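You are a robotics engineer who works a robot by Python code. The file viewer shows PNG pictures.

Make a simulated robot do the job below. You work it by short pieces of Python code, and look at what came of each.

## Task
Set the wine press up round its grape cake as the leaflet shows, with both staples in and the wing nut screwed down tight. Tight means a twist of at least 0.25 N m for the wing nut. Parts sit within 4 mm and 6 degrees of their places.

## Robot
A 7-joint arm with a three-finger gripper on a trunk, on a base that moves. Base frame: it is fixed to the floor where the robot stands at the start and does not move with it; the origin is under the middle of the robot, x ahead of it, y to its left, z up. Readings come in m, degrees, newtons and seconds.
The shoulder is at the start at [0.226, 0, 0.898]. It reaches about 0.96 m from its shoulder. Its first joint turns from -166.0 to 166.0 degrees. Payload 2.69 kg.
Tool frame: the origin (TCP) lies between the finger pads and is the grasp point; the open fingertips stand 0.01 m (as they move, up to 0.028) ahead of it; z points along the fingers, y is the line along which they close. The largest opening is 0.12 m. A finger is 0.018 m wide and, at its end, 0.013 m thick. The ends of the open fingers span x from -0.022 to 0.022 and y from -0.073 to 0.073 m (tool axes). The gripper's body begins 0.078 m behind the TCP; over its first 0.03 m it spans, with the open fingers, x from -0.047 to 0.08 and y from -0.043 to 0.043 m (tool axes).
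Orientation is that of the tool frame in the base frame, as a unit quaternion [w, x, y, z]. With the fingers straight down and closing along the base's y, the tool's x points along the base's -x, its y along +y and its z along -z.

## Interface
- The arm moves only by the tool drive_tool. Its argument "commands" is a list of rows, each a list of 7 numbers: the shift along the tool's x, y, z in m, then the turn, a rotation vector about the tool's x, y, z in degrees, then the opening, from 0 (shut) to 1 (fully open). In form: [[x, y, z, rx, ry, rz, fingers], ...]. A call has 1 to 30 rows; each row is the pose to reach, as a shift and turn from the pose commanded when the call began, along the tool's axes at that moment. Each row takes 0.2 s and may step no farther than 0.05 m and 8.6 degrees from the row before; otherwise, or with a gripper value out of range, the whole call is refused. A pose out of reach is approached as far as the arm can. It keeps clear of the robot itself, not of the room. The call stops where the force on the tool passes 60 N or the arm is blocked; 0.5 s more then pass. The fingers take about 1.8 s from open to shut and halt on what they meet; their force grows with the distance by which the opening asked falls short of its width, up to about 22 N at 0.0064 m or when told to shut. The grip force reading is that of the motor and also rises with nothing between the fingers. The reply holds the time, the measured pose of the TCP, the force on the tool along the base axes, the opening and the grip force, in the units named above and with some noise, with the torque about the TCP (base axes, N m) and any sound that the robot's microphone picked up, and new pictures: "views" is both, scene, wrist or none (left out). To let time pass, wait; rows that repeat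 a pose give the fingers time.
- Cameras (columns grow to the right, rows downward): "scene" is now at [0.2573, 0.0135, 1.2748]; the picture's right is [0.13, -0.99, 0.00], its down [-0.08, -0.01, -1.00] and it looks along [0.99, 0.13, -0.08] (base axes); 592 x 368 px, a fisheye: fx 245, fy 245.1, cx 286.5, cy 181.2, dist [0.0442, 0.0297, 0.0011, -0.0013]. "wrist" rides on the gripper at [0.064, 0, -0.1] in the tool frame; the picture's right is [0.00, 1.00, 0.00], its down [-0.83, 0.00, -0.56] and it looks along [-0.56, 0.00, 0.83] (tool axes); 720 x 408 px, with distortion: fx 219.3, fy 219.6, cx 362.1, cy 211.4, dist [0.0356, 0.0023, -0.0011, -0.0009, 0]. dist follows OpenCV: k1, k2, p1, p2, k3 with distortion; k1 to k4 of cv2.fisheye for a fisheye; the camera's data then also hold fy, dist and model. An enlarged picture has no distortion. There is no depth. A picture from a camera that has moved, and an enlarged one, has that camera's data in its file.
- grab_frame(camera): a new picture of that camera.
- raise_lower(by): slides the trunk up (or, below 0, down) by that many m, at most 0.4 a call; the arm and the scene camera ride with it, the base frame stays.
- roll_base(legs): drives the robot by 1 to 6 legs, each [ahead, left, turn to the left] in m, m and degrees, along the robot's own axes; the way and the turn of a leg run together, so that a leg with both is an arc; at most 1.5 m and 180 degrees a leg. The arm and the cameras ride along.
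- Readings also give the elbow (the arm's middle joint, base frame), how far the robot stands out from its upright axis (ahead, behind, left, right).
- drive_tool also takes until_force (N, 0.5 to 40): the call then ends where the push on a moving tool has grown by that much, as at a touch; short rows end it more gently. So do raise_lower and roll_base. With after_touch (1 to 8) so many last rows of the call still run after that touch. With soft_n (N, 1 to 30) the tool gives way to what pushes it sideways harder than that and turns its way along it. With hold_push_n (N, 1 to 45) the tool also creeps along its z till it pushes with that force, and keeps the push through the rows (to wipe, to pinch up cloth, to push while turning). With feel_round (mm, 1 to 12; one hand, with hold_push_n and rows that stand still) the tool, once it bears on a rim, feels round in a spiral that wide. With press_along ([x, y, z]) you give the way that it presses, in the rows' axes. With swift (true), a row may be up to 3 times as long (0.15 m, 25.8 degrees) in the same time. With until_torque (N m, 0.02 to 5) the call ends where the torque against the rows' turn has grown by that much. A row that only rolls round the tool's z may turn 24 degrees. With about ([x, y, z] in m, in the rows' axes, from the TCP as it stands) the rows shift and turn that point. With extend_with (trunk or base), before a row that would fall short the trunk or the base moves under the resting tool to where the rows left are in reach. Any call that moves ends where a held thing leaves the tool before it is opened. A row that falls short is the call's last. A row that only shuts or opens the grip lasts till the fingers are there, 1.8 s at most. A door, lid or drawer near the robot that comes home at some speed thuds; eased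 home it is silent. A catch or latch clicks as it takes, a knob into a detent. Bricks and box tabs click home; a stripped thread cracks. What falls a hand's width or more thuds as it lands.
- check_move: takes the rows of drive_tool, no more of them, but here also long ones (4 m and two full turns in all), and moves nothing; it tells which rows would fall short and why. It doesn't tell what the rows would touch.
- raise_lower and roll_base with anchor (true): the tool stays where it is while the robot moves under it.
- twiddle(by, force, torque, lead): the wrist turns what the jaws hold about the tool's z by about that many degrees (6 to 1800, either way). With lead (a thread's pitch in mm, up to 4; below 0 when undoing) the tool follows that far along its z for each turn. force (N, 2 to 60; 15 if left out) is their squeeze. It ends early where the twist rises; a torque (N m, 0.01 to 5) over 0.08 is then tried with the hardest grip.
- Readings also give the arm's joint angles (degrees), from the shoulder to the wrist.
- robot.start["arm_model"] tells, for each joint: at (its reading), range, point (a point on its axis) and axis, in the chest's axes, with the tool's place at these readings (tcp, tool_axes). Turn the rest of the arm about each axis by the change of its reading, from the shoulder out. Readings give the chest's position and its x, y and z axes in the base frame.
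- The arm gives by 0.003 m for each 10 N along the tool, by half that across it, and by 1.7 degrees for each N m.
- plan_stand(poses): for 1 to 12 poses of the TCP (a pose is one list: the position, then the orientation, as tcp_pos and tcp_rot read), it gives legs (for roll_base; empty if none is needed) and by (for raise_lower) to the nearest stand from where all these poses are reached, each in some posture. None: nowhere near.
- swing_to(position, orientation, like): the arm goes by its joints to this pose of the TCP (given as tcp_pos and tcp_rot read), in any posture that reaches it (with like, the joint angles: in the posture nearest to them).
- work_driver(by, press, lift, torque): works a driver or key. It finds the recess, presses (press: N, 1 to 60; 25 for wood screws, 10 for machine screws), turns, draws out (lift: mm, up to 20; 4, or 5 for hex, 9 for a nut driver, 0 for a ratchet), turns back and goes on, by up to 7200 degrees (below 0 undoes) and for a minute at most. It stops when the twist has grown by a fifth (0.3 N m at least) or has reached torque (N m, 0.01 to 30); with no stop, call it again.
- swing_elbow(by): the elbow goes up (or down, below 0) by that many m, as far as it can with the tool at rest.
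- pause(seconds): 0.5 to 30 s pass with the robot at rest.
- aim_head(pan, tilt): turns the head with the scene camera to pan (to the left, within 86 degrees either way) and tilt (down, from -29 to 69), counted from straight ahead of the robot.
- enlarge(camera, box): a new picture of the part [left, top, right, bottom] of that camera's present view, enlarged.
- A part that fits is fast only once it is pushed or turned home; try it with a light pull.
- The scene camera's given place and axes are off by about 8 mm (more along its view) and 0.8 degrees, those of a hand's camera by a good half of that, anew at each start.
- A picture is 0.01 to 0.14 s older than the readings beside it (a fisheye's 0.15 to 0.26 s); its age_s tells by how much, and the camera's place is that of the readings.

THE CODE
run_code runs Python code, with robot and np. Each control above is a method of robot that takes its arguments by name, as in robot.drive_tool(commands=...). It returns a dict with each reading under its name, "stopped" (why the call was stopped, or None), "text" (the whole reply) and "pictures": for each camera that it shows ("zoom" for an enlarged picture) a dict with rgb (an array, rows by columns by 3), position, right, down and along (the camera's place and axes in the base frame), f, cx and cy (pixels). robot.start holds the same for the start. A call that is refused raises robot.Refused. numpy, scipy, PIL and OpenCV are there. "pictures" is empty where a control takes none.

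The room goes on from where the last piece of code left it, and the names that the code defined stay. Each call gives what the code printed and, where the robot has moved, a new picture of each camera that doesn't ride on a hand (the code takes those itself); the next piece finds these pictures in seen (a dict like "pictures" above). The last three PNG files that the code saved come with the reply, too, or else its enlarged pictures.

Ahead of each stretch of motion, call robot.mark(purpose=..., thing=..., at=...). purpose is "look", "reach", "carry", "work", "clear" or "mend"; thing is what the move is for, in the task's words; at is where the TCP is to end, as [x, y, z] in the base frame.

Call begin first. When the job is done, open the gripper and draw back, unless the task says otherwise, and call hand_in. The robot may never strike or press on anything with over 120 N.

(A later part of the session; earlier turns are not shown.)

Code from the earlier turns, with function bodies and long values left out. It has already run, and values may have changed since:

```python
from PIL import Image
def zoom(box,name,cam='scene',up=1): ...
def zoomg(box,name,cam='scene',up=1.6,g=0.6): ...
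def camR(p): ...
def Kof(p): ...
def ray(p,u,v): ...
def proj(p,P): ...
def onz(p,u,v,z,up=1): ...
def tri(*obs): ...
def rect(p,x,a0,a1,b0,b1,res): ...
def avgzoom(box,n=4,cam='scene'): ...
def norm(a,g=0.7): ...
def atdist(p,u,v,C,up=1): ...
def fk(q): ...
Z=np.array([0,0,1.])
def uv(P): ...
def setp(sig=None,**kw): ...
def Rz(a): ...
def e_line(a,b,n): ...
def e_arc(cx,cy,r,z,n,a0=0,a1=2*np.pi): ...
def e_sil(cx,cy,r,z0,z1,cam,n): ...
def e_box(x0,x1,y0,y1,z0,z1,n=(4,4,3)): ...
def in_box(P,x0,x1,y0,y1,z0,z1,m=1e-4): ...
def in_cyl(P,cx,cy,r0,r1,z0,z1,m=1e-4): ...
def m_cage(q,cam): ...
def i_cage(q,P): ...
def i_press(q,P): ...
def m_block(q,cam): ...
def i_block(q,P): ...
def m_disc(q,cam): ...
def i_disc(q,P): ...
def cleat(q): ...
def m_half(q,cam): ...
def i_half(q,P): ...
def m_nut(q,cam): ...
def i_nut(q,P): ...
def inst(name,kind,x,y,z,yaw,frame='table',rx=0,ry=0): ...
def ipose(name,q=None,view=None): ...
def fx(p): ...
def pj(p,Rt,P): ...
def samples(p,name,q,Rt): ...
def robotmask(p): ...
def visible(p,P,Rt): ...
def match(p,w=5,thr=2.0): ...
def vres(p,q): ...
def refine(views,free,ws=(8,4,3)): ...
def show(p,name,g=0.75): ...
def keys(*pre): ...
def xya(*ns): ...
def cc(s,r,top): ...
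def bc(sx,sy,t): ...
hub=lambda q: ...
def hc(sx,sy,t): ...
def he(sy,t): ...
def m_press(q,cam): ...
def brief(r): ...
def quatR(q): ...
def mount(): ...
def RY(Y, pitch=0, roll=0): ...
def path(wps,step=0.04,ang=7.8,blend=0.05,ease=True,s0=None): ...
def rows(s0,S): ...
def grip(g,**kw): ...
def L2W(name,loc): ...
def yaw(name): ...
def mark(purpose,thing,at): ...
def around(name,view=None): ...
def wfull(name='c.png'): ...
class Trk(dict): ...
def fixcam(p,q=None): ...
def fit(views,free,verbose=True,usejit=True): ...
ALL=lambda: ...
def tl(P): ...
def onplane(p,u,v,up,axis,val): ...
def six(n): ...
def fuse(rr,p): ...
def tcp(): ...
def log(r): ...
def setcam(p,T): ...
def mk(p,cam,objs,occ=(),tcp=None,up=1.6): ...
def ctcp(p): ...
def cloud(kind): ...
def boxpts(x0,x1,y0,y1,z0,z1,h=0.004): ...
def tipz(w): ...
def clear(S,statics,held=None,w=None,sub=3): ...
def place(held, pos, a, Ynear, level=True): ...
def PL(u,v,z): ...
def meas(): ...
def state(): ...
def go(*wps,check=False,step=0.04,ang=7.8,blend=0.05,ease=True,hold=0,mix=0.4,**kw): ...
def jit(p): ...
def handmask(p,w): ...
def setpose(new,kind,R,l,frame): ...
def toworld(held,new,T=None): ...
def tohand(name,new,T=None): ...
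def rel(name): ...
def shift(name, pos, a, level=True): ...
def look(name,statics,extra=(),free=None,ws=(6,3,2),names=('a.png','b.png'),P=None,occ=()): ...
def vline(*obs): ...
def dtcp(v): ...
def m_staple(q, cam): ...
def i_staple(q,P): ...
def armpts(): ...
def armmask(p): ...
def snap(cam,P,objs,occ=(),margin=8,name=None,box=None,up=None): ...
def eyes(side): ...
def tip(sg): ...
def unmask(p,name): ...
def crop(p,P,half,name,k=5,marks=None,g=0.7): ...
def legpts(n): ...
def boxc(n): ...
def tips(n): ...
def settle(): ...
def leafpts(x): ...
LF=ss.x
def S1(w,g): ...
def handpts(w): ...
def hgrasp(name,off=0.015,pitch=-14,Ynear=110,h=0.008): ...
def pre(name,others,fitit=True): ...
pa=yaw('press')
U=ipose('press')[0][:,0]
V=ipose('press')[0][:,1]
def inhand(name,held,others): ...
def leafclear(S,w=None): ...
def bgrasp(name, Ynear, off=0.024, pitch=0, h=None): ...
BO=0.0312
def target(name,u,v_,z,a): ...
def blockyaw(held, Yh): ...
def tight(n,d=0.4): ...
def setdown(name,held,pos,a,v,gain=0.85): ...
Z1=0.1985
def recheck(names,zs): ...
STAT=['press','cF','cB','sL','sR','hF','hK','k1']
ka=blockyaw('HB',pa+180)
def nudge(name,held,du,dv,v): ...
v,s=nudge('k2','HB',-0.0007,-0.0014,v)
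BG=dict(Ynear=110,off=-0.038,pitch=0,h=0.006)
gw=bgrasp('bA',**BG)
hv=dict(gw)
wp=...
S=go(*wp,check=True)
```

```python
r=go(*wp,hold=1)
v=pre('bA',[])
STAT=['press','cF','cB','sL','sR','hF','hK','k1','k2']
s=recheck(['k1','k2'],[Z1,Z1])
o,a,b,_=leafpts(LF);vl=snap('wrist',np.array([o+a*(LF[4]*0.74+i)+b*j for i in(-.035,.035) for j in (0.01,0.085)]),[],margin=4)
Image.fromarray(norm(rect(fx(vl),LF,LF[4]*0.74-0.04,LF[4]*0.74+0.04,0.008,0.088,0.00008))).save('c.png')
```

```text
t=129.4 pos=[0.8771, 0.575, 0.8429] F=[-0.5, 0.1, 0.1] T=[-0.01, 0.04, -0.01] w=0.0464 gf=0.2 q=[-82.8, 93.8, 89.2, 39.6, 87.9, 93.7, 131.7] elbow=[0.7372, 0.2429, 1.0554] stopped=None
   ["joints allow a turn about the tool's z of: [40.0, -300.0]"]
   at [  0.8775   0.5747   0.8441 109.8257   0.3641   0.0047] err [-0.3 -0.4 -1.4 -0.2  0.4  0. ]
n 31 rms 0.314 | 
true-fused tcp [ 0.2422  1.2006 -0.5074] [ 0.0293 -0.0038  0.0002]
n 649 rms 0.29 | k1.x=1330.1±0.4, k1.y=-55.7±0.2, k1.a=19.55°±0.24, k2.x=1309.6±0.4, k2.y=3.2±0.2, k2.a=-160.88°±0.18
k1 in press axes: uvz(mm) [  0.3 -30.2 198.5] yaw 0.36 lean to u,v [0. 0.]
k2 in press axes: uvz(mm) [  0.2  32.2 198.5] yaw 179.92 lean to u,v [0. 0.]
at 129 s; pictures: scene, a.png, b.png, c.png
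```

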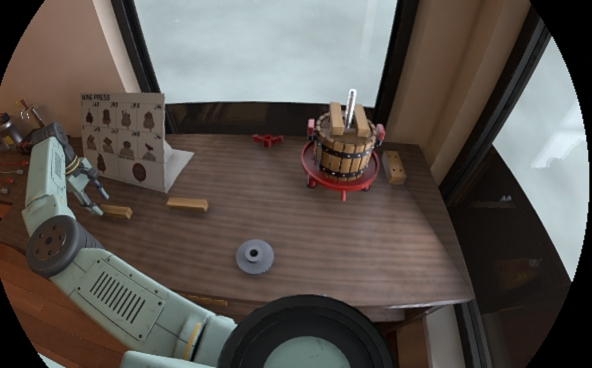

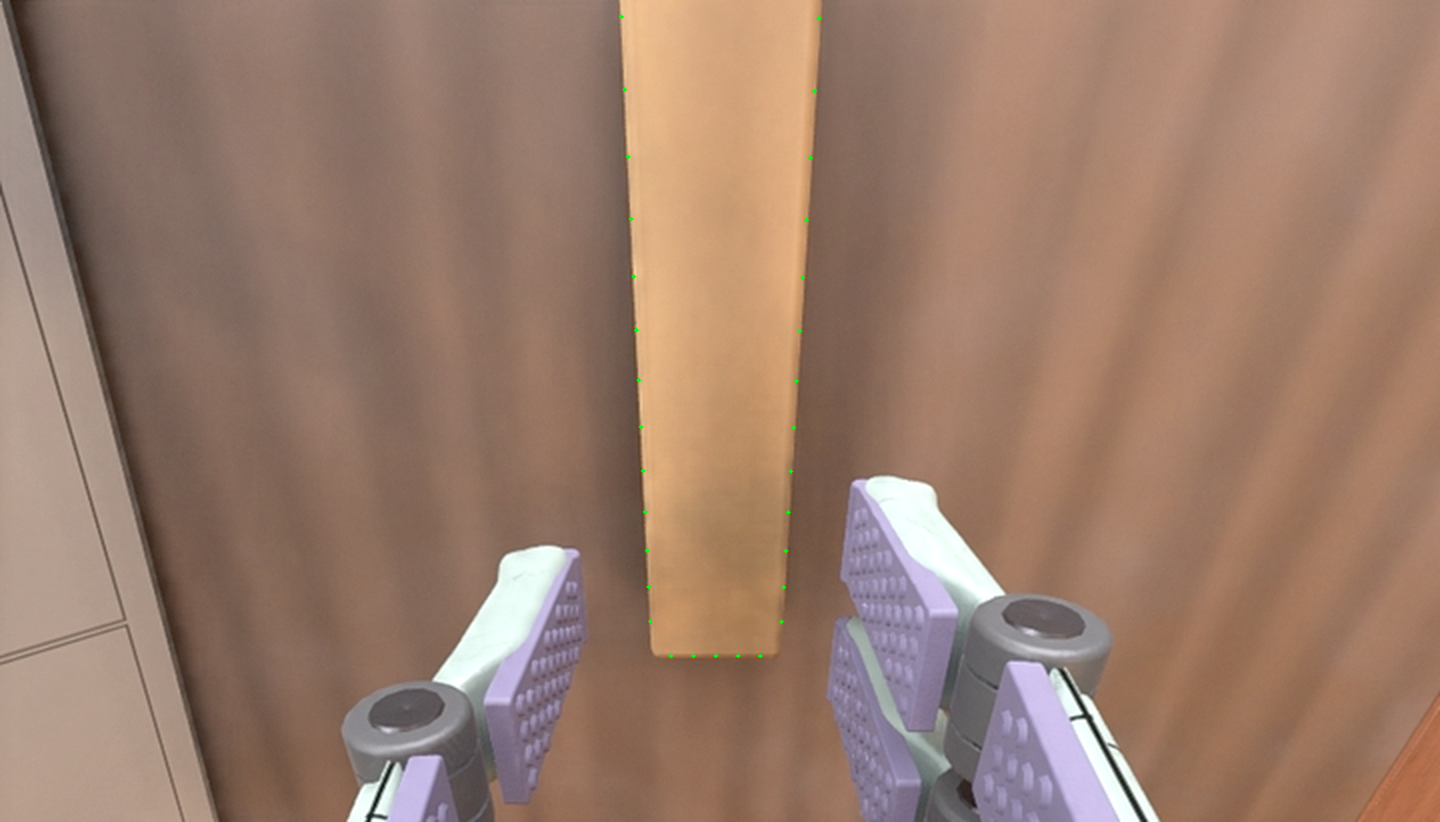

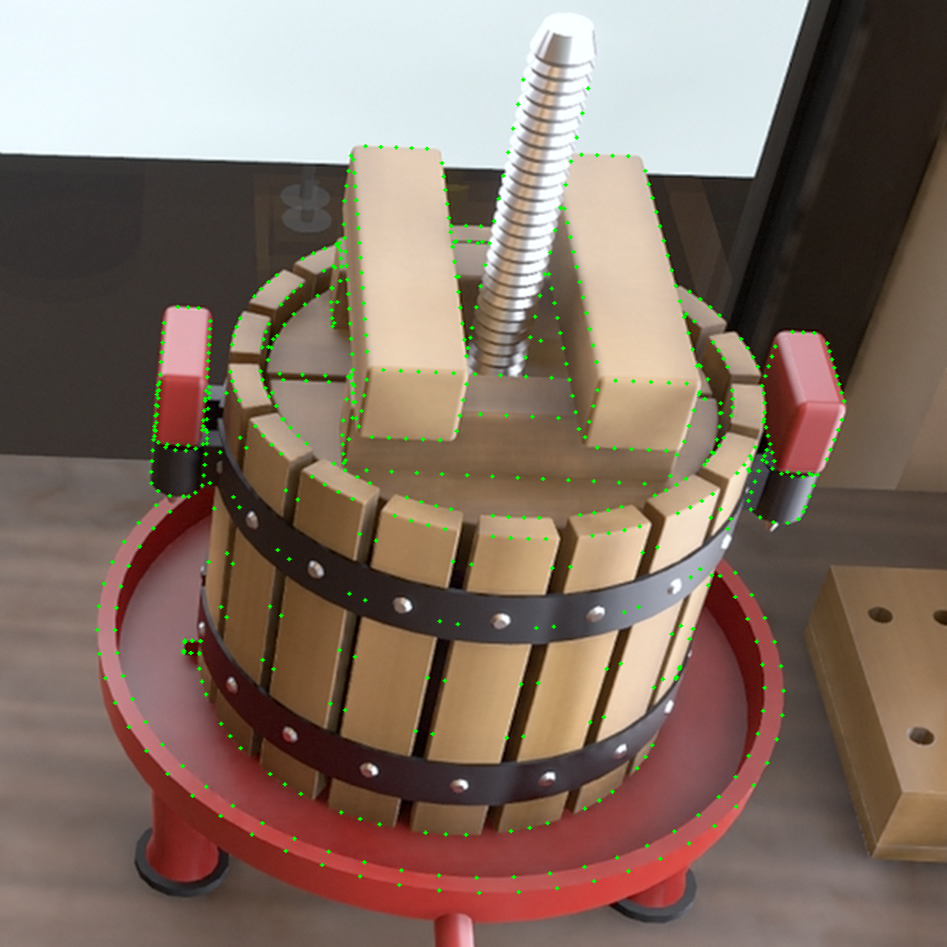

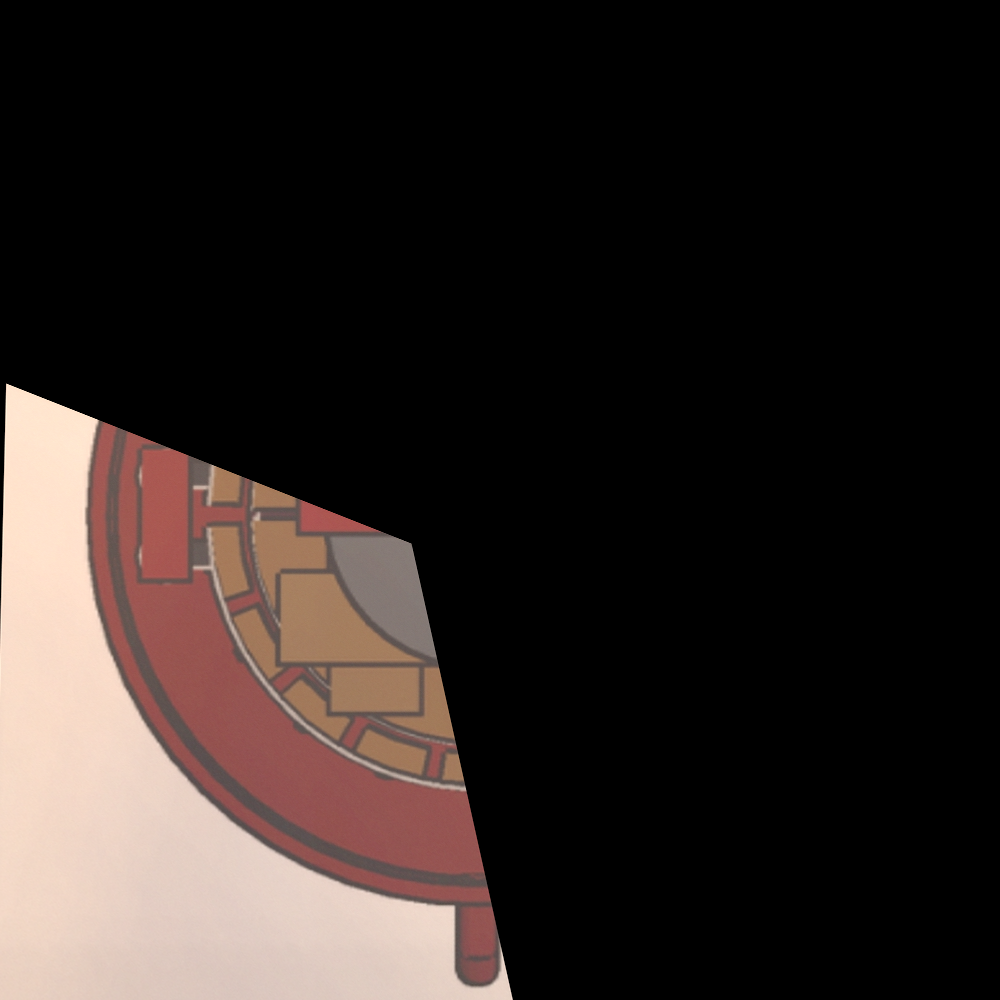

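```python
BO=0.031;Z2=Z1+0.0228
gw=bgrasp('bA',**BG);gw['p']=gw['p']-dtcp(v)*0.7;gw['g']=0.34
r=go(gw,step=0.013)
r=grip(0)
v=inhand('bA','HB',[])
ka=blockyaw('HB',pa+90)
end=place('HB',PL(BO+0.003,0.003,Z2+0.012),ka,110)
wp=[dict(d=Z*0.07,b=0.035),dict(p=PL(-0.14,0.35,Z2+0.06),b=0.12),dict(place('HB',PL(0.05,0.10,Z2+0.027),ka,110),b=0.04),end]
S=go(*wp,check=True);clear(S,STAT+['bC'],'HB',0.028,sub=2);print([min(x) for x in leafclear(S)])
```

```text
t=130.5 pos=[0.8777, 0.574, 0.8158] F=[-0.5, -0.5, 0.5] T=[0.05, 0.03, 0.01] w=0.0415 gf=0.0 q=[-83.6, 91.7, 90.2, 41.3, 88.9, 91.2, 130.7] elbow=[0.7326, 0.2451, 1.0432] stopped=None
   ["joints allow a turn about the tool's z of: [40.0, -300.0]"]
   at [  0.8771   0.5745   0.8161 109.991   -0.1253   0.0758] err [-0.6  0.3  0.3 -0.1 -0.1  0.1]
t=131.5 pos=[0.8773, 0.574, 0.8156] F=[0.2, 0.2, -0.3] T=[0.01, 0.0, 0.01] w=0.0279 gf=21.5 q=[-83.6, 91.7, 90.2, 41.4, 88.9, 91.2, 130.7] elbow=[0.7326, 0.2451, 1.0432] stopped=None
   ['mean force: [0.08, -0.17, -0.08]', "joints allow a turn about the tool's z of: [40.0, -300.0]"]
n 19 rms 0.371 | 
[-0.2628  0.8878 -0.2143]
tip centre in part axes [38.6162  0.7743  6.7903]
23 every row is in reach
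press hand [50, 50, 50, 50, 50, 50, 50, 50, 50, 50, 50, 50, 50, 50, 50, 50, 50, 50, 50, 50, 50, 33, 15, 9]
press held [50, 50, 50, 50, 50, 50, 50, 50, 50, 50, 50, 50, 50, 50, 50, 50, 50, 50, 50, 38, 21, 17, 14, 13]
hK hand [50, 50, 50, 50, 50, 50, 50, 50, 50, 50, 50, 50, 50, 50, 50, 50, 50, 50, 50, 50, 50, 46, 44, 43]
hK held [50, 50, 50, 50, 50, 50, 50, 50, 50, 50, 50, 50, 50, 50, 50, 50, 50, 50, 50, 50, 45, 41, 38, 37]
k1 hand [50, 50, 50, 50, 50, 50, 50, 50, 50, 50, 50, 50, 50, 50, 50, 50, 50, 50, 50, 50, 50, 50, 47, 42]
k1 held [50, 50, 50, 50, 50, 50, 50, 50, 50, 50, 50, 50, 50, 50, 50, 50, 50, 50, 50, 50, 28, 17, 14, 13]
k2 hand [50, 50, 50, 50, 50, 50, 50, 50, 50, 50, 50, 50, 50, 50, 50, 50, 50, 50, 50, 50, 41, 23, 20, 19]
k2 held [50, 50, 50, 50, 50, 50, 50, 50, 50, 50, 50, 50, 50, 50, 50, 50, 50, 50, 39, 26, 22, 17, 14, 13]
[111, 114, 126, 131, 128, 125, 122, 120, 121, 127, 140, 157, 174, 190, 209, 225, 243, 265, 291, 320, 354, 390, 413, 424]
at 132 s; pictures: scene, a.png
```

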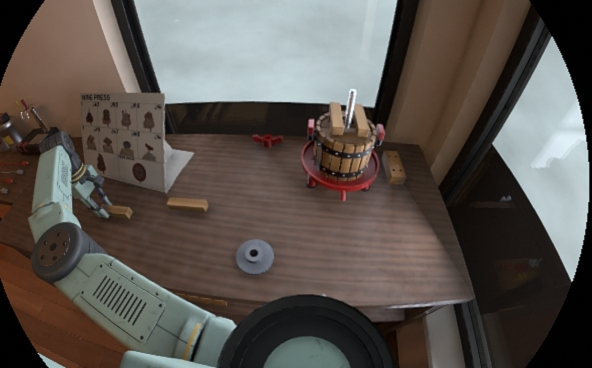

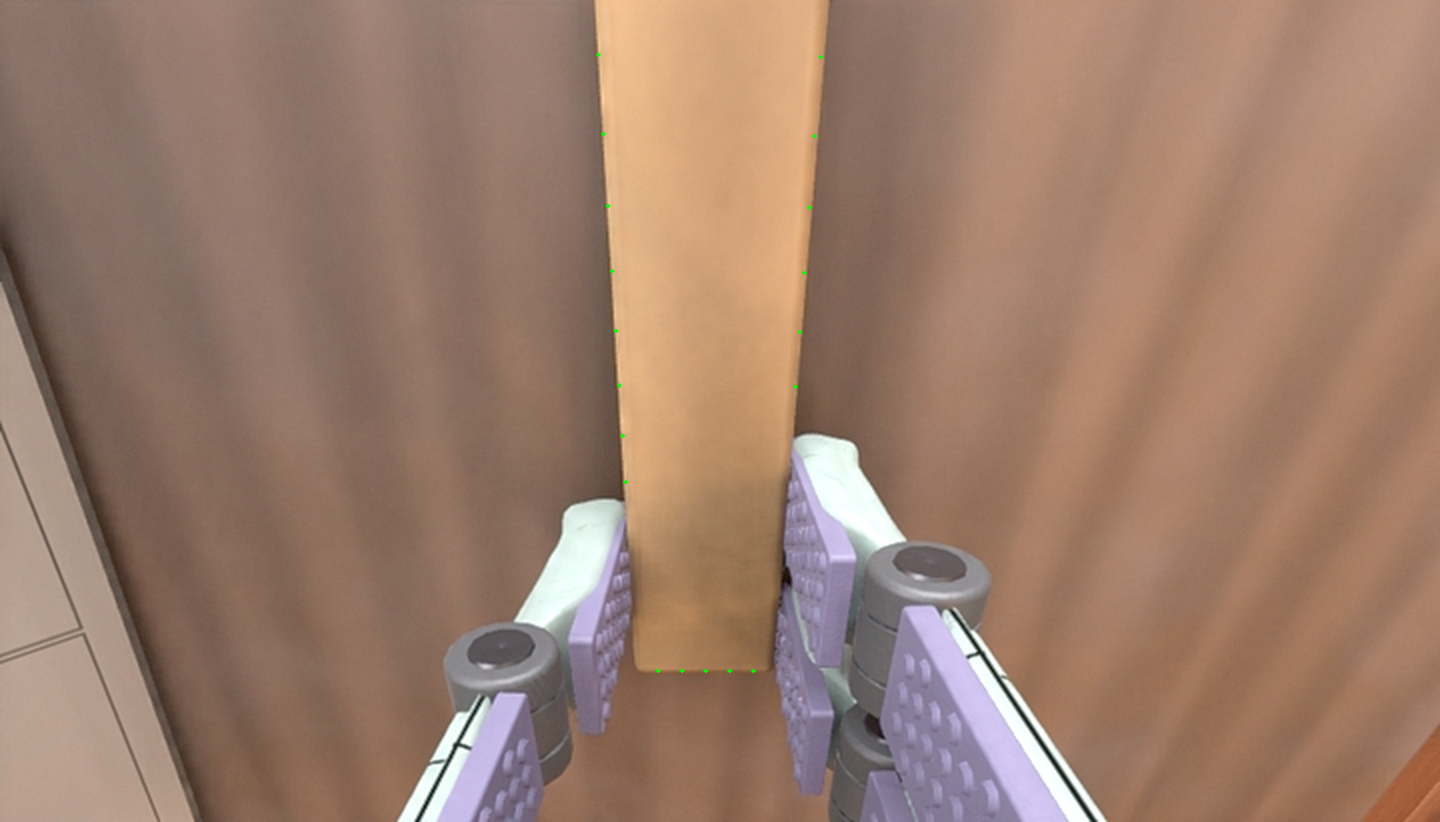

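```python
mark('carry','third block',place('HB',PL(BO,0,Z2),ka,110)['p'])
r=go(*wp,hold=2)
toworld('HB','k3');tight('k3',0.8)
v,s=look('k3',STAT,P=np.vstack([around('k3'),around('cF')[::7],around('cB')[::7]]),ws=(8,4,2))
```

```text
t=136.6 pos=[1.34, 0.0253, 1.0465] F=[0.5, 0.1, -1.2] T=[0.04, 0.0, -0.03] w=0.0279 gf=22.1 q=[-32.6, 115.4, 85.9, 67.8, 67.7, 102.9, 50.4] elbow=[1.0036, 0.1152, 1.188] stopped=None
   ['mean force: [-0.01, 0.05, -0.85]', "joints allow a turn about the tool's z of: [120.0, -220.0]"]
   at [  1.3405   0.0246   1.0469 109.3568  -0.1527  -0.0553] err [ 1.8  0.9 -2.3  0.2 -0.  -0.1]
n 832 rms 0.311 | k3.x=1352.9±0.4, k3.y=-10.3±0.2, k3.z=231.3±0.3, k3.a=108.89°±0.63, k3.rx=0.05°±0.49, k3.ry=-0.25°±0.64
k3 in press axes: uvz(mm) [ 36.7   5.1 231.3] yaw 89.7 lean to u,v [-0.25  0.04]
true-fused tcp [0.0464 1.1416 0.7244]
at 137 s; pictures: scene, a.png, b.png
```

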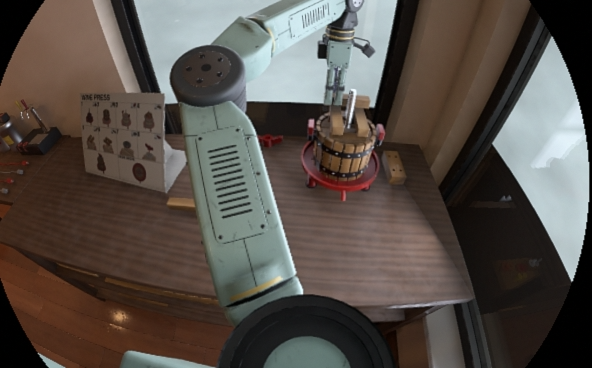

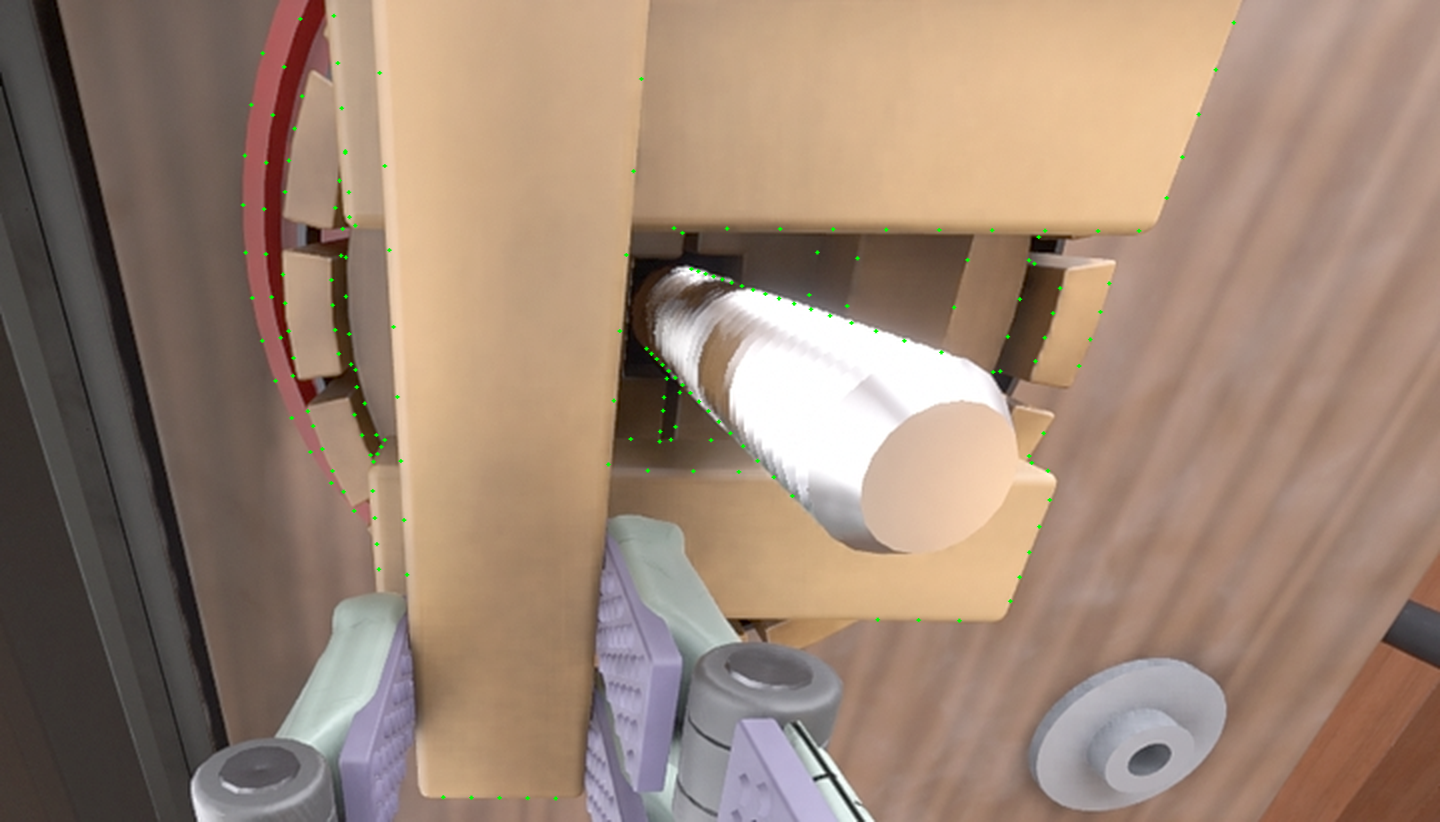

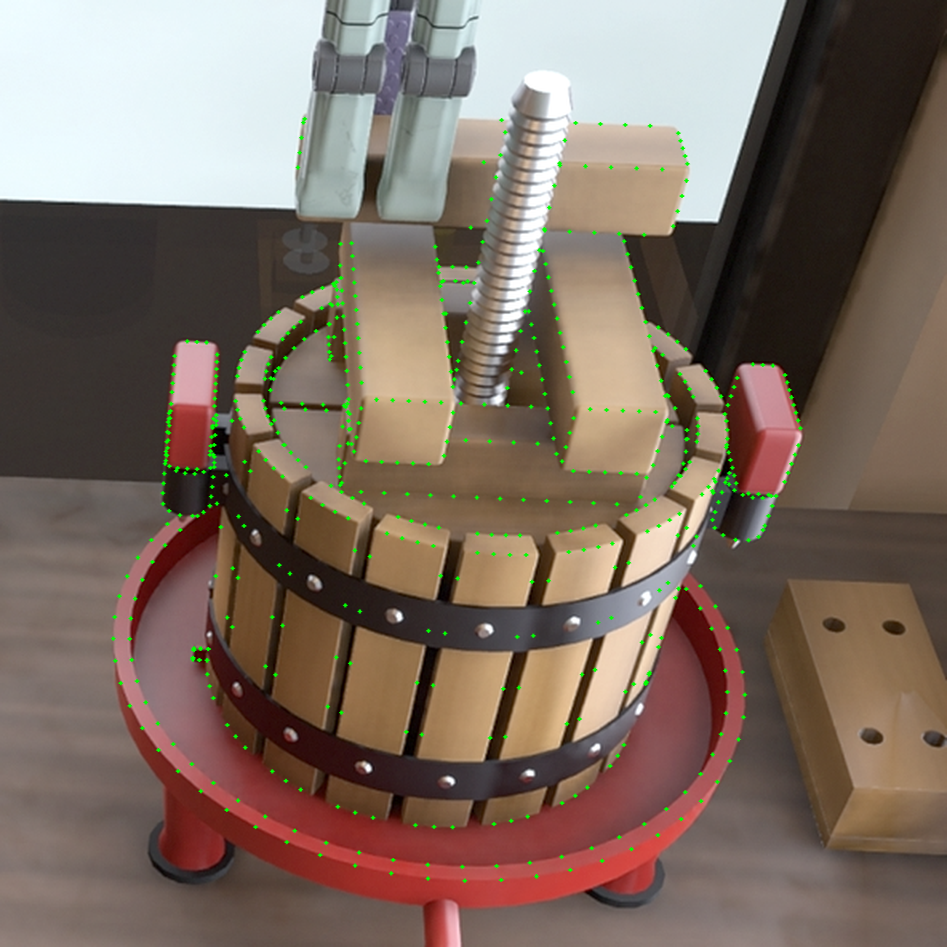

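```python
def setdown2(name,held,pos,a,v):
    Pn=lambda:np.vstack([around(name),around('cF')[::7],around('cB')[::7]])
    tohand(name,held,ctcp(v))
    r=go(shift(name,np.array(pos)+Z*0.004,a,level=False),step=0.004,ease=False,hold=2)
    toworld(held,name);tight(name);v,s=look(name,STAT,P=Pn(),names=None)
    tohand(name,held,ctcp(v));d=np.array(pos)-ipose(name)[1];g=0.75 if np.hypot(d[0],d[1])>0.0005 else 0
    r=go(dict(d=[g*d[0],g*d[1],d[2]*0.4],b=0.0005),dict(d=[0,0,d[2]*0.6-0.002]),step=0.002,ease=False,hold=2,until_force=3.5)
    toworld(held,name);tight(name)
    return look(name,STAT,P=Pn())
v,s=setdown2('k3','HB',PL(BO,0,Z2),ka,v)
```

```text
t=137.7 pos=[1.3362, 0.0168, 1.0404] F=[-0.2, -0.3, -0.5] T=[0.01, -0.01, -0.04] w=0.0279 gf=22.0 q=[-33.5, 115.1, 85.6, 70.5, 67.4, 102.0, 48.5] elbow=[0.9996, 0.1182, 1.1888] stopped=None
   ['mean force: [-0.37, -0.26, -0.75]', "joints allow a turn about the tool's z of: [120.0, -220.0]"]
   at [  1.3358   0.0173   1.0406 109.4524  -0.0934  -0.0363] err [ 0.3  0.  -1.7 -0.1  0.1 -0.1]
n 823 rms 0.31 | k3.x=1348.3±0.3, k3.y=-18.8±0.3, k3.z=225.5±0.3, k3.a=108.92°±0.57, k3.rx=0.12°±0.34, k3.ry=-0.16°±0.38
k3 in press axes: uvz(mm) [ 29.6  -1.3 225.5] yaw 89.72 lean to u,v [-0.2  -0.06]
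true-fused tcp [-0.1556  0.7409  0.7817]
t=139.3 pos=[1.3348, 0.0182, 1.0374] F=[0.8, 0.3, -0.4] T=[-0.03, -0.01, 0.0] w=0.0279 gf=22.0 q=[-33.7, 114.9, 85.6, 70.9, 67.5, 101.8, 48.4] elbow=[0.9987, 0.1217, 1.1877] stopped=stopped in row 6: the force on the tool changed by as much as was asked; the commanded pose now lies on the row's line, as far along as the tool got
   ['mean force: [0.26, 0.07, 4.72]', "joints allow a turn about the tool's z of: [120.0, -220.0]", "stopped in row 6: the force on the tool changed by as much as was asked; the commanded pose now lies on the row's line, as far along as the tool got"]
   at [  1.3354   0.0177   1.0376 109.4112  -0.077    0.0237] err [-0.9 -0.9  2.2 -0.1  0.1  0. ]
n 812 rms 0.315 | k3.x=1348.1±0.3, k3.y=-18.4±0.3, k3.z=222.7±0.3, k3.a=108.87°±0.58, k3.rx=0.27°±0.35, k3.ry=-0.01°±0.38
k3 in press axes: uvz(mm) [ 29.5  -0.9 222.7] yaw 89.67 lean to u,v [-0.1  -0.25]
true-fused tcp [0.1125 0.8735 0.8205]
at 139 s; pictures: scene, a.png, b.png
```

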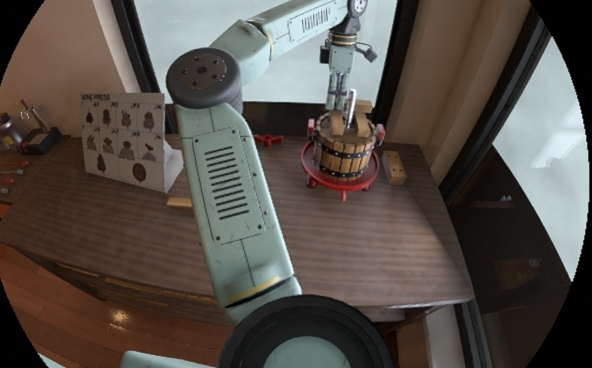

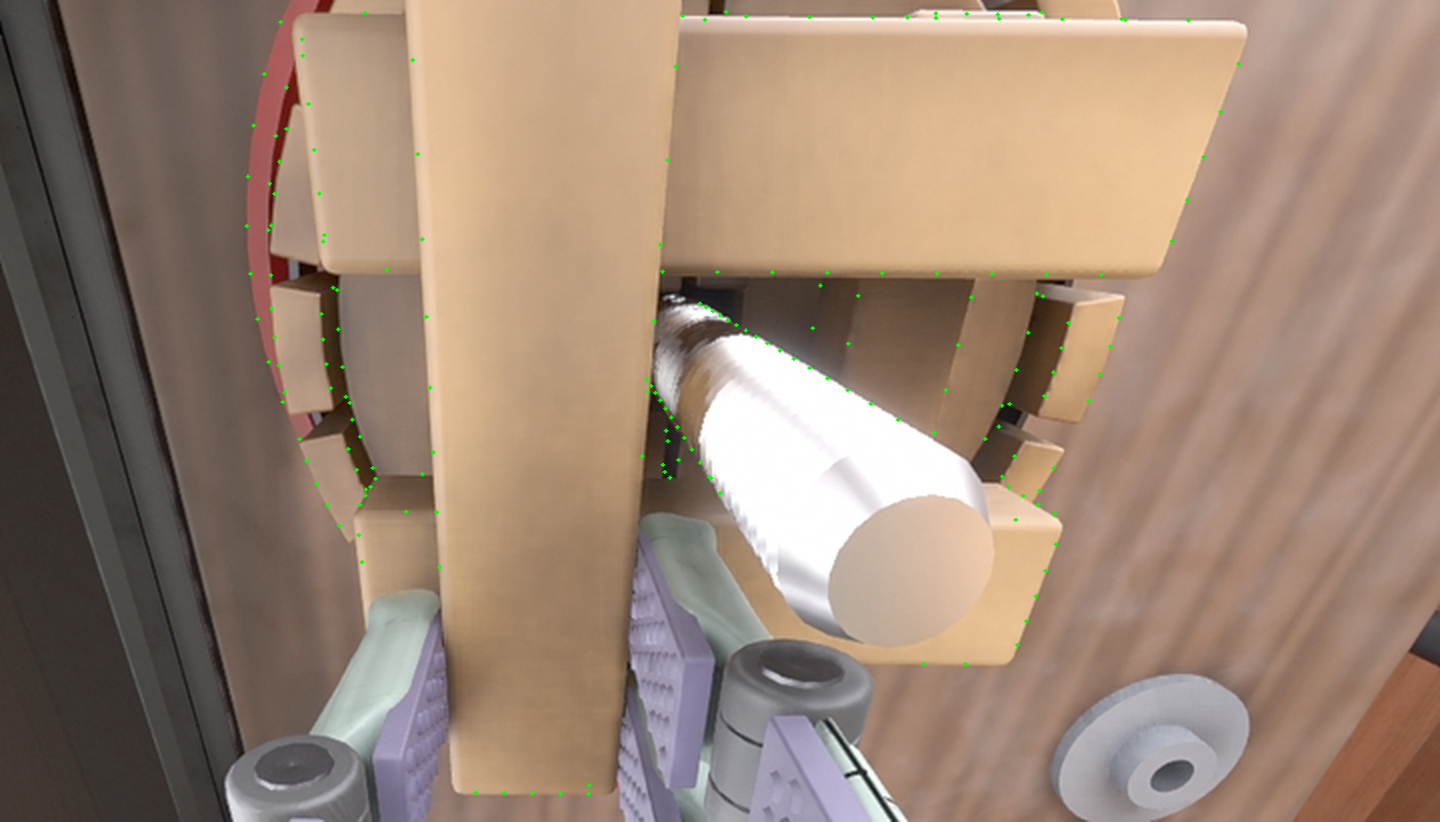

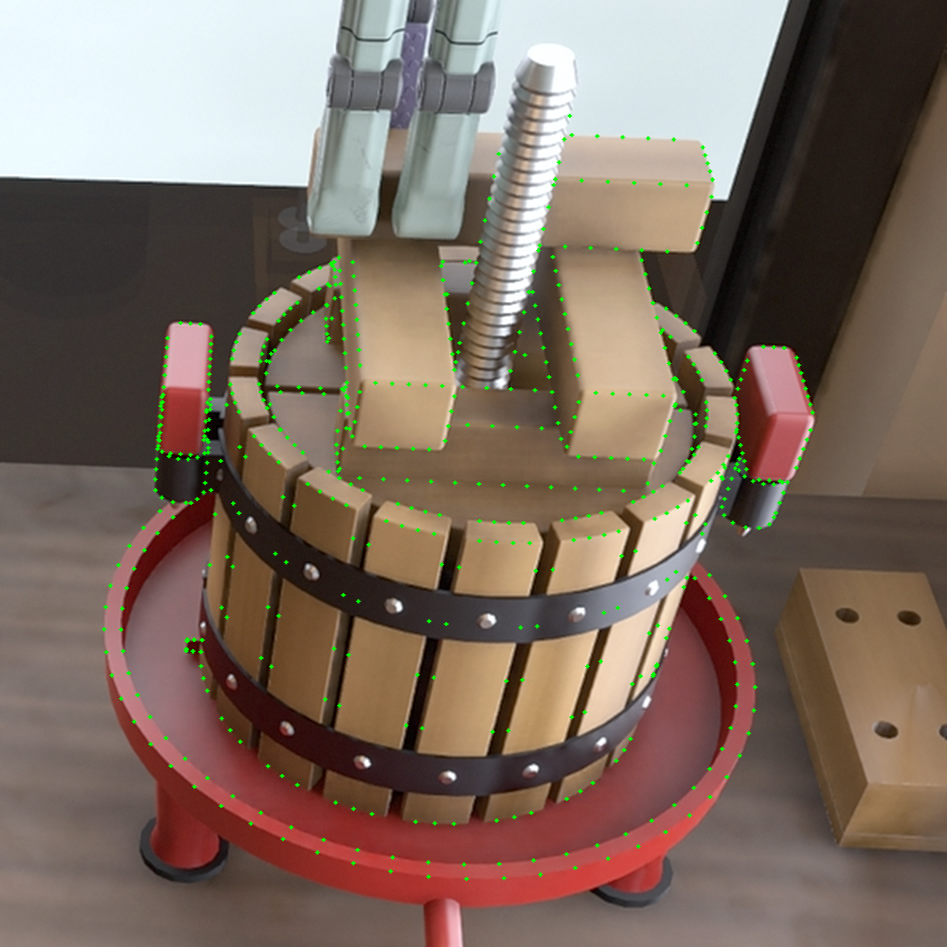

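```python
Z2=0.2225
mark('clear','third block',state()[:3]+Z*0.03)
r=grip(0.31)
BG=dict(Ynear=110,off=-0.027,pitch=0,h=0.006)
gw=bgrasp('bC',**BG);hv=dict(gw);hv['p']=gw['p']+Z*0.03;hv['g']=0.38
wp=[dict(d=Z*0.032+V*0.008,b=0.012),dict(d=V*0.07-U*0.02,b=0.035),dict(p=gw['p']-V*0.035+U*0.01+Z*0.12,Y=gw['Y'],pitch=0,roll=0,g=0.38,b=0.07),hv]
S=go(*wp,check=True);clear(S,['press','k3','k2','bC'],sub=2);lc=[min(x) for x in leafclear(S)];print(lc);assert min(lc)>30
mark('reach','fourth block',gw['p'])
r=go(*wp,hold=1)
v=pre('bC',[])
STAT=['press','cF','cB','sL','sR','hF','hK','k1','k2','k3']
s=recheck(['k1','k2','k3'],[Z1,Z1,Z2])
```

```text
t=140.2 pos=[1.3348, 0.0182, 1.0374] F=[0.3, 0.1, 1.0] T=[0.0, -0.03, 0.0] w=0.0371 gf=0.0 q=[-33.7, 114.9, 85.6, 70.9, 67.5, 101.8, 48.4] elbow=[0.9987, 0.1217, 1.1877] stopped=None
   ['mean force: [-0.2, 0.07, 0.25]', "joints allow a turn about the tool's z of: [120.0, -220.0]"]
16 every row is in reach
press hand [4, 9, 43, 50, 50, 50, 50, 50, 50, 50, 50, 50, 50, 50, 50, 50, 50]
k3 hand [3, 4, 16, 43, 50, 50, 50, 50, 50, 50, 50, 50, 50, 50, 50, 50, 50]
k2 hand [8, 27, 40, 50, 50, 50, 50, 50, 50, 50, 50, 50, 50, 50, 50, 50, 50]
bC hand [50, 50, 50, 50, 50, 50, 50, 50, 50, 50, 50, 50, 50, 50, 38, 22, 17]
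[426, 425, 398, 362, 326, 293, 261, 231, 204, 181, 159, 139, 116, 93, 74, 63, 59]
t=143.8 pos=[1.0158, 0.3554, 0.8438] F=[0.5, 0.0, -0.2] T=[0.02, 0.03, 0.03] w=0.0463 gf=0.1 q=[-92.6, 95.2, 87.9, 96.4, 84.6, 91.4, 84.2] elbow=[0.6779, 0.2326, 1.067] stopped=None
   ["joints allow a turn about the tool's z of: [80.0, -260.0]"]
   at [  1.0161   0.3551   0.8441 110.2112  -0.0204  -0.1471] err [ 3.3  0.7 -1.5 -0.1 -0.  -0.1]
n 33 rms 0.388 | 
true-fused tcp [ 0.8894  1.0921 -0.4352] [ 0.0267 -0.0198  0.0292]
n 679 rms 0.307 | k1.x=1329.9±0.5, k1.y=-55.8±0.3, k1.a=19.55°±0.35, k2.x=1309.3±0.5, k2.y=3.2±0.2, k2.a=-160.83°±0.25, k3.x=1347.4±0.3, k3.y=-18.1±0.2, k3.a=109.08°±0.44
k1 in press axes: uvz(mm) [  0.1 -30.2 198.5] yaw 0.35 lean to u,v [0. 0.]
k2 in press axes: uvz(mm) [ -0.   32.2 198.5] yaw 179.97 lean to u,v [0. 0.]
k3 in press axes: uvz(mm) [ 28.9  -0.4 222.5] yaw 89.88 lean to u,v [0. 0.]
at 144 s; pictures: scene, a.png, b.png
```

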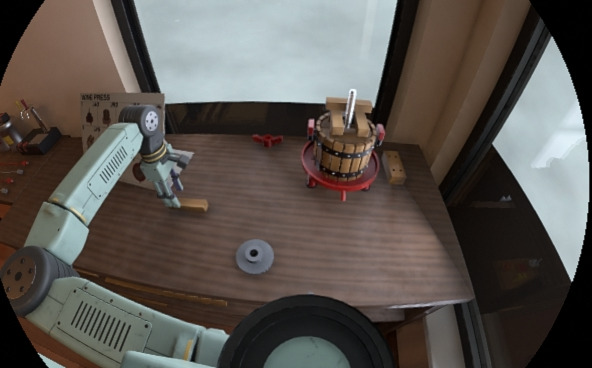

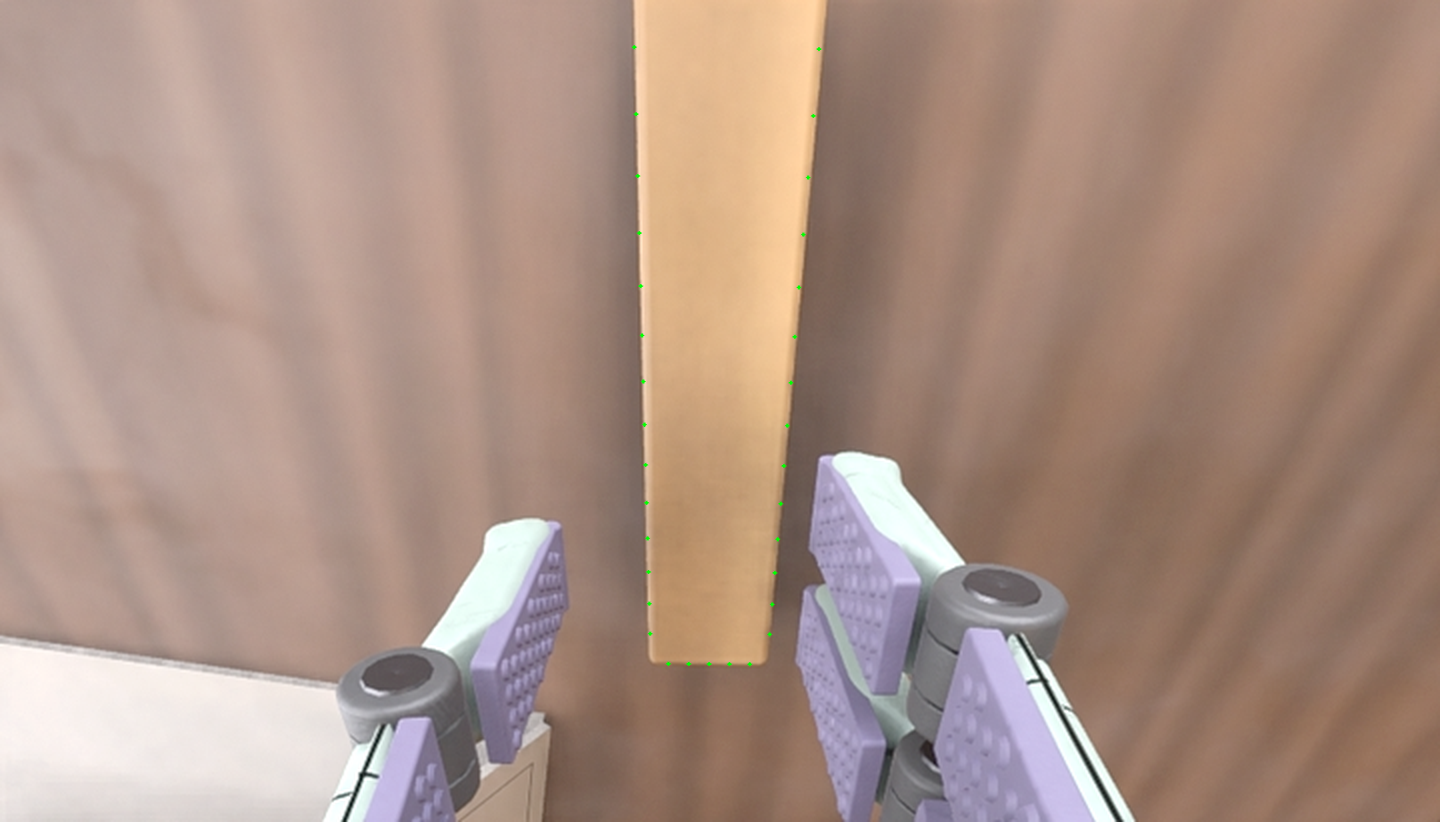

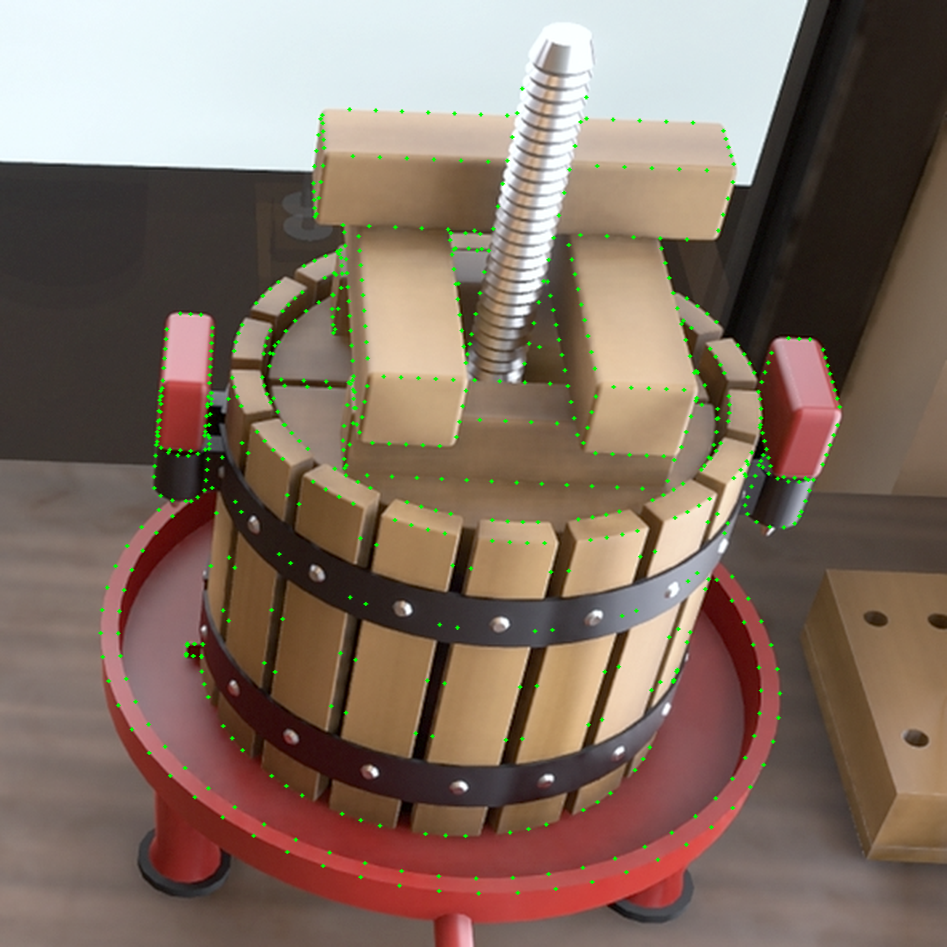

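```python
gw=bgrasp('bC',**BG);gw['p']=gw['p']-dtcp(v)*0.7-(meas()-state())[:3]*0.5;gw['g']=0.35
r=go(dict(p=gw['p']+Z*0.018,Y=gw['Y'],b=0.006),gw,step=0.013)
r=grip(0)
v=inhand('bC','HB',[])
ka=blockyaw('HB',pa+90)
end=place('HB',PL(-BO-0.003,0.002,Z2+0.013),ka,110)
wp=[dict(d=Z*0.07-V*0.01,b=0.035),dict(place('HB',PL(-0.065,0.15,Z2+0.035),ka,110),b=0.07),dict(place('HB',PL(-0.043,0.04,Z2+0.023),ka,110),b=0.03),end]
S=go(*wp,check=True);clear(S,STAT,'HB',0.028,sub=2);print([min(x) for x in leafclear(S)])
```

```text
t=144.9 pos=[1.0122, 0.3524, 0.8161] F=[0.4, 0.4, -0.6] T=[0.02, -0.04, 0.03] w=0.0433 gf=0.0 q=[-93.6, 93.3, 90.2, 97.9, 86.8, 89.3, 83.8] elbow=[0.6706, 0.2336, 1.0535] stopped=None
   ["joints allow a turn about the tool's z of: [80.0, -250.0]"]
   at [  1.0113   0.3527   0.8162 110.2327  -0.0581  -0.092 ] err [ 0.1 -0.8 -0.  -0.1 -0.1 -0.1]
t=146.1 pos=[1.0122, 0.3525, 0.8162] F=[-1.1, -0.4, 0.1] T=[0.0, 0.03, 0.03] w=0.0282 gf=21.9 q=[-93.6, 93.3, 90.2, 97.9, 86.8, 89.3, 83.8] elbow=[0.6706, 0.2336, 1.0535] stopped=None
   ['mean force: [-0.13, -0.07, -0.14]', "joints allow a turn about the tool's z of: [80.0, -250.0]"]
n 20 rms 0.387 | 
[ 0.8635  0.8249 -0.5125]
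tip centre in part axes [26.3807  0.8836  6.7446]
16 every row is in reach
press hand [50, 50, 50, 50, 50, 50, 50, 50, 50, 50, 50, 50, 50, 50, 32, 14, 9]
press held [50, 50, 50, 50, 50, 50, 50, 50, 50, 50, 50, 50, 45, 25, 18, 14, 13]
hF hand [50, 50, 50, 50, 50, 50, 50, 50, 50, 50, 50, 50, 50, 50, 50, 46, 45]
hF held [50, 50, 50, 50, 50, 50, 50, 50, 50, 50, 50, 50, 50, 50, 45, 40, 39]
k1 hand [50, 50, 50, 50, 50, 50, 50, 50, 50, 50, 50, 50, 50, 50, 50, 37, 32]
k1 held [50, 50, 50, 50, 50, 50, 50, 50, 50, 50, 50, 50, 50, 31, 21, 17, 16]
k2 hand [50, 50, 50, 50, 50, 50, 50, 50, 50, 50, 50, 50, 50, 36, 27, 23, 21]
k2 held [50, 50, 50, 50, 50, 50, 50, 50, 50, 50, 50, 40, 31, 27, 21, 17, 16]
k3 hand [50, 50, 50, 50, 50, 50, 50, 50, 50, 50, 50, 50, 50, 40, 29, 25, 24]
k3 held [50, 50, 50, 50, 50, 50, 50, 50, 50, 50, 50, 50, 50, 49, 42, 38, 37]
[62, 70, 87, 106, 124, 146, 170, 195, 219, 245, 275, 308, 342, 375, 409, 430, 440]
at 146 s; pictures: scene, a.png
```

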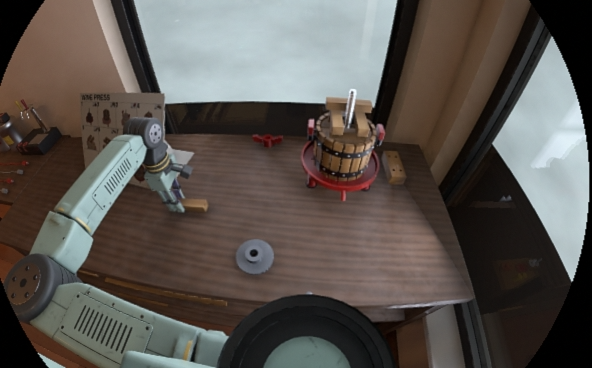

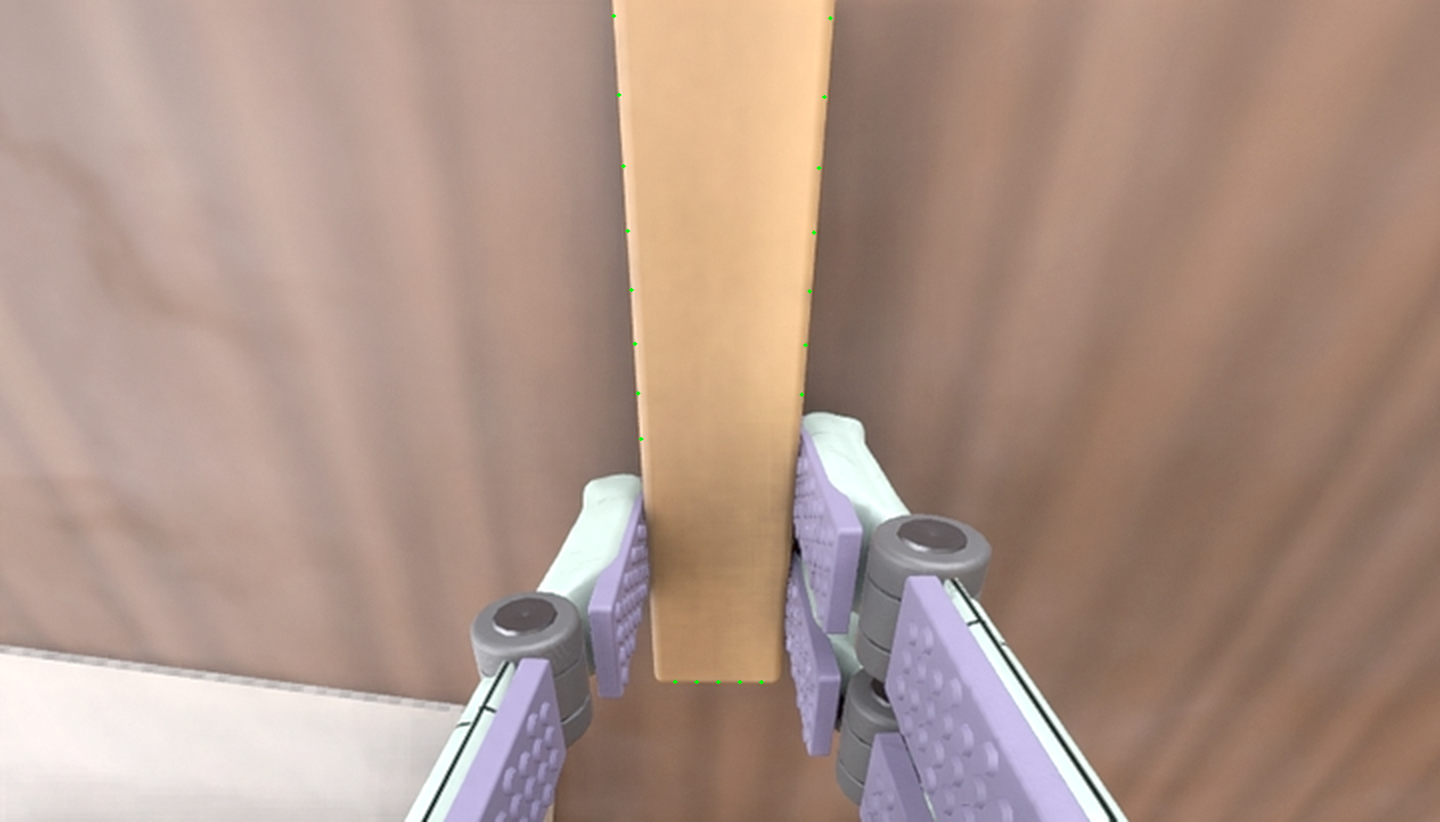

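```python
mark('carry','fourth block',place('HB',PL(-BO,0,Z2),ka,110)['p'])
r=go(*wp,hold=2)
toworld('HB','k4');tight('k4',0.6)
v,s=look('k4',STAT,P=np.vstack([around('k4'),around('cF')[::7],around('cB')[::7]]),ws=(8,4,2),free=six('k4')+xya('k3'));rel('k3')
```

```text
t=149.9 pos=[1.2778, -0.0096, 1.0515] F=[-0.7, 0.0, 0.1] T=[0.04, -0.03, 0.0] w=0.0282 gf=21.6 q=[-41.4, 116.0, 78.8, 85.5, 64.4, 101.9, 39.6] elbow=[0.9634, 0.145, 1.1967] stopped=None
   ['mean force: [0.39, -0.11, -0.43]', "joints allow a turn about the tool's z of: [130.0, -210.0]"]
   at [  1.2789  -0.0093   1.0523 109.2844   0.0495  -0.0864] err [0.2 2.  1.  0.1 0.1 0. ]
n 802 rms 0.323 | k4.x=1287.3±0.3, k4.y=-34.8±0.2, k4.z=236.3±0.3, k4.a=108.87°±0.35, k4.rx=-0.47°±0.34, k4.ry=0.03°±0.53, k3.x=1347.5±0.2, k3.y=-18.1±0.2, k3.a=109.26°±0.25
k4 in press axes: uvz(mm) [-33.3   3.6 236.3] yaw 89.67 lean to u,v [0.18 0.43]
true-fused tcp [-0.1353 -0.0886 -0.7771]
k3 in press axes: uvz(mm) [ 29.   -0.4 222.5] yaw 90.07 lean to u,v [0. 0.]
at 150 s; pictures: scene, a.png, b.png
```

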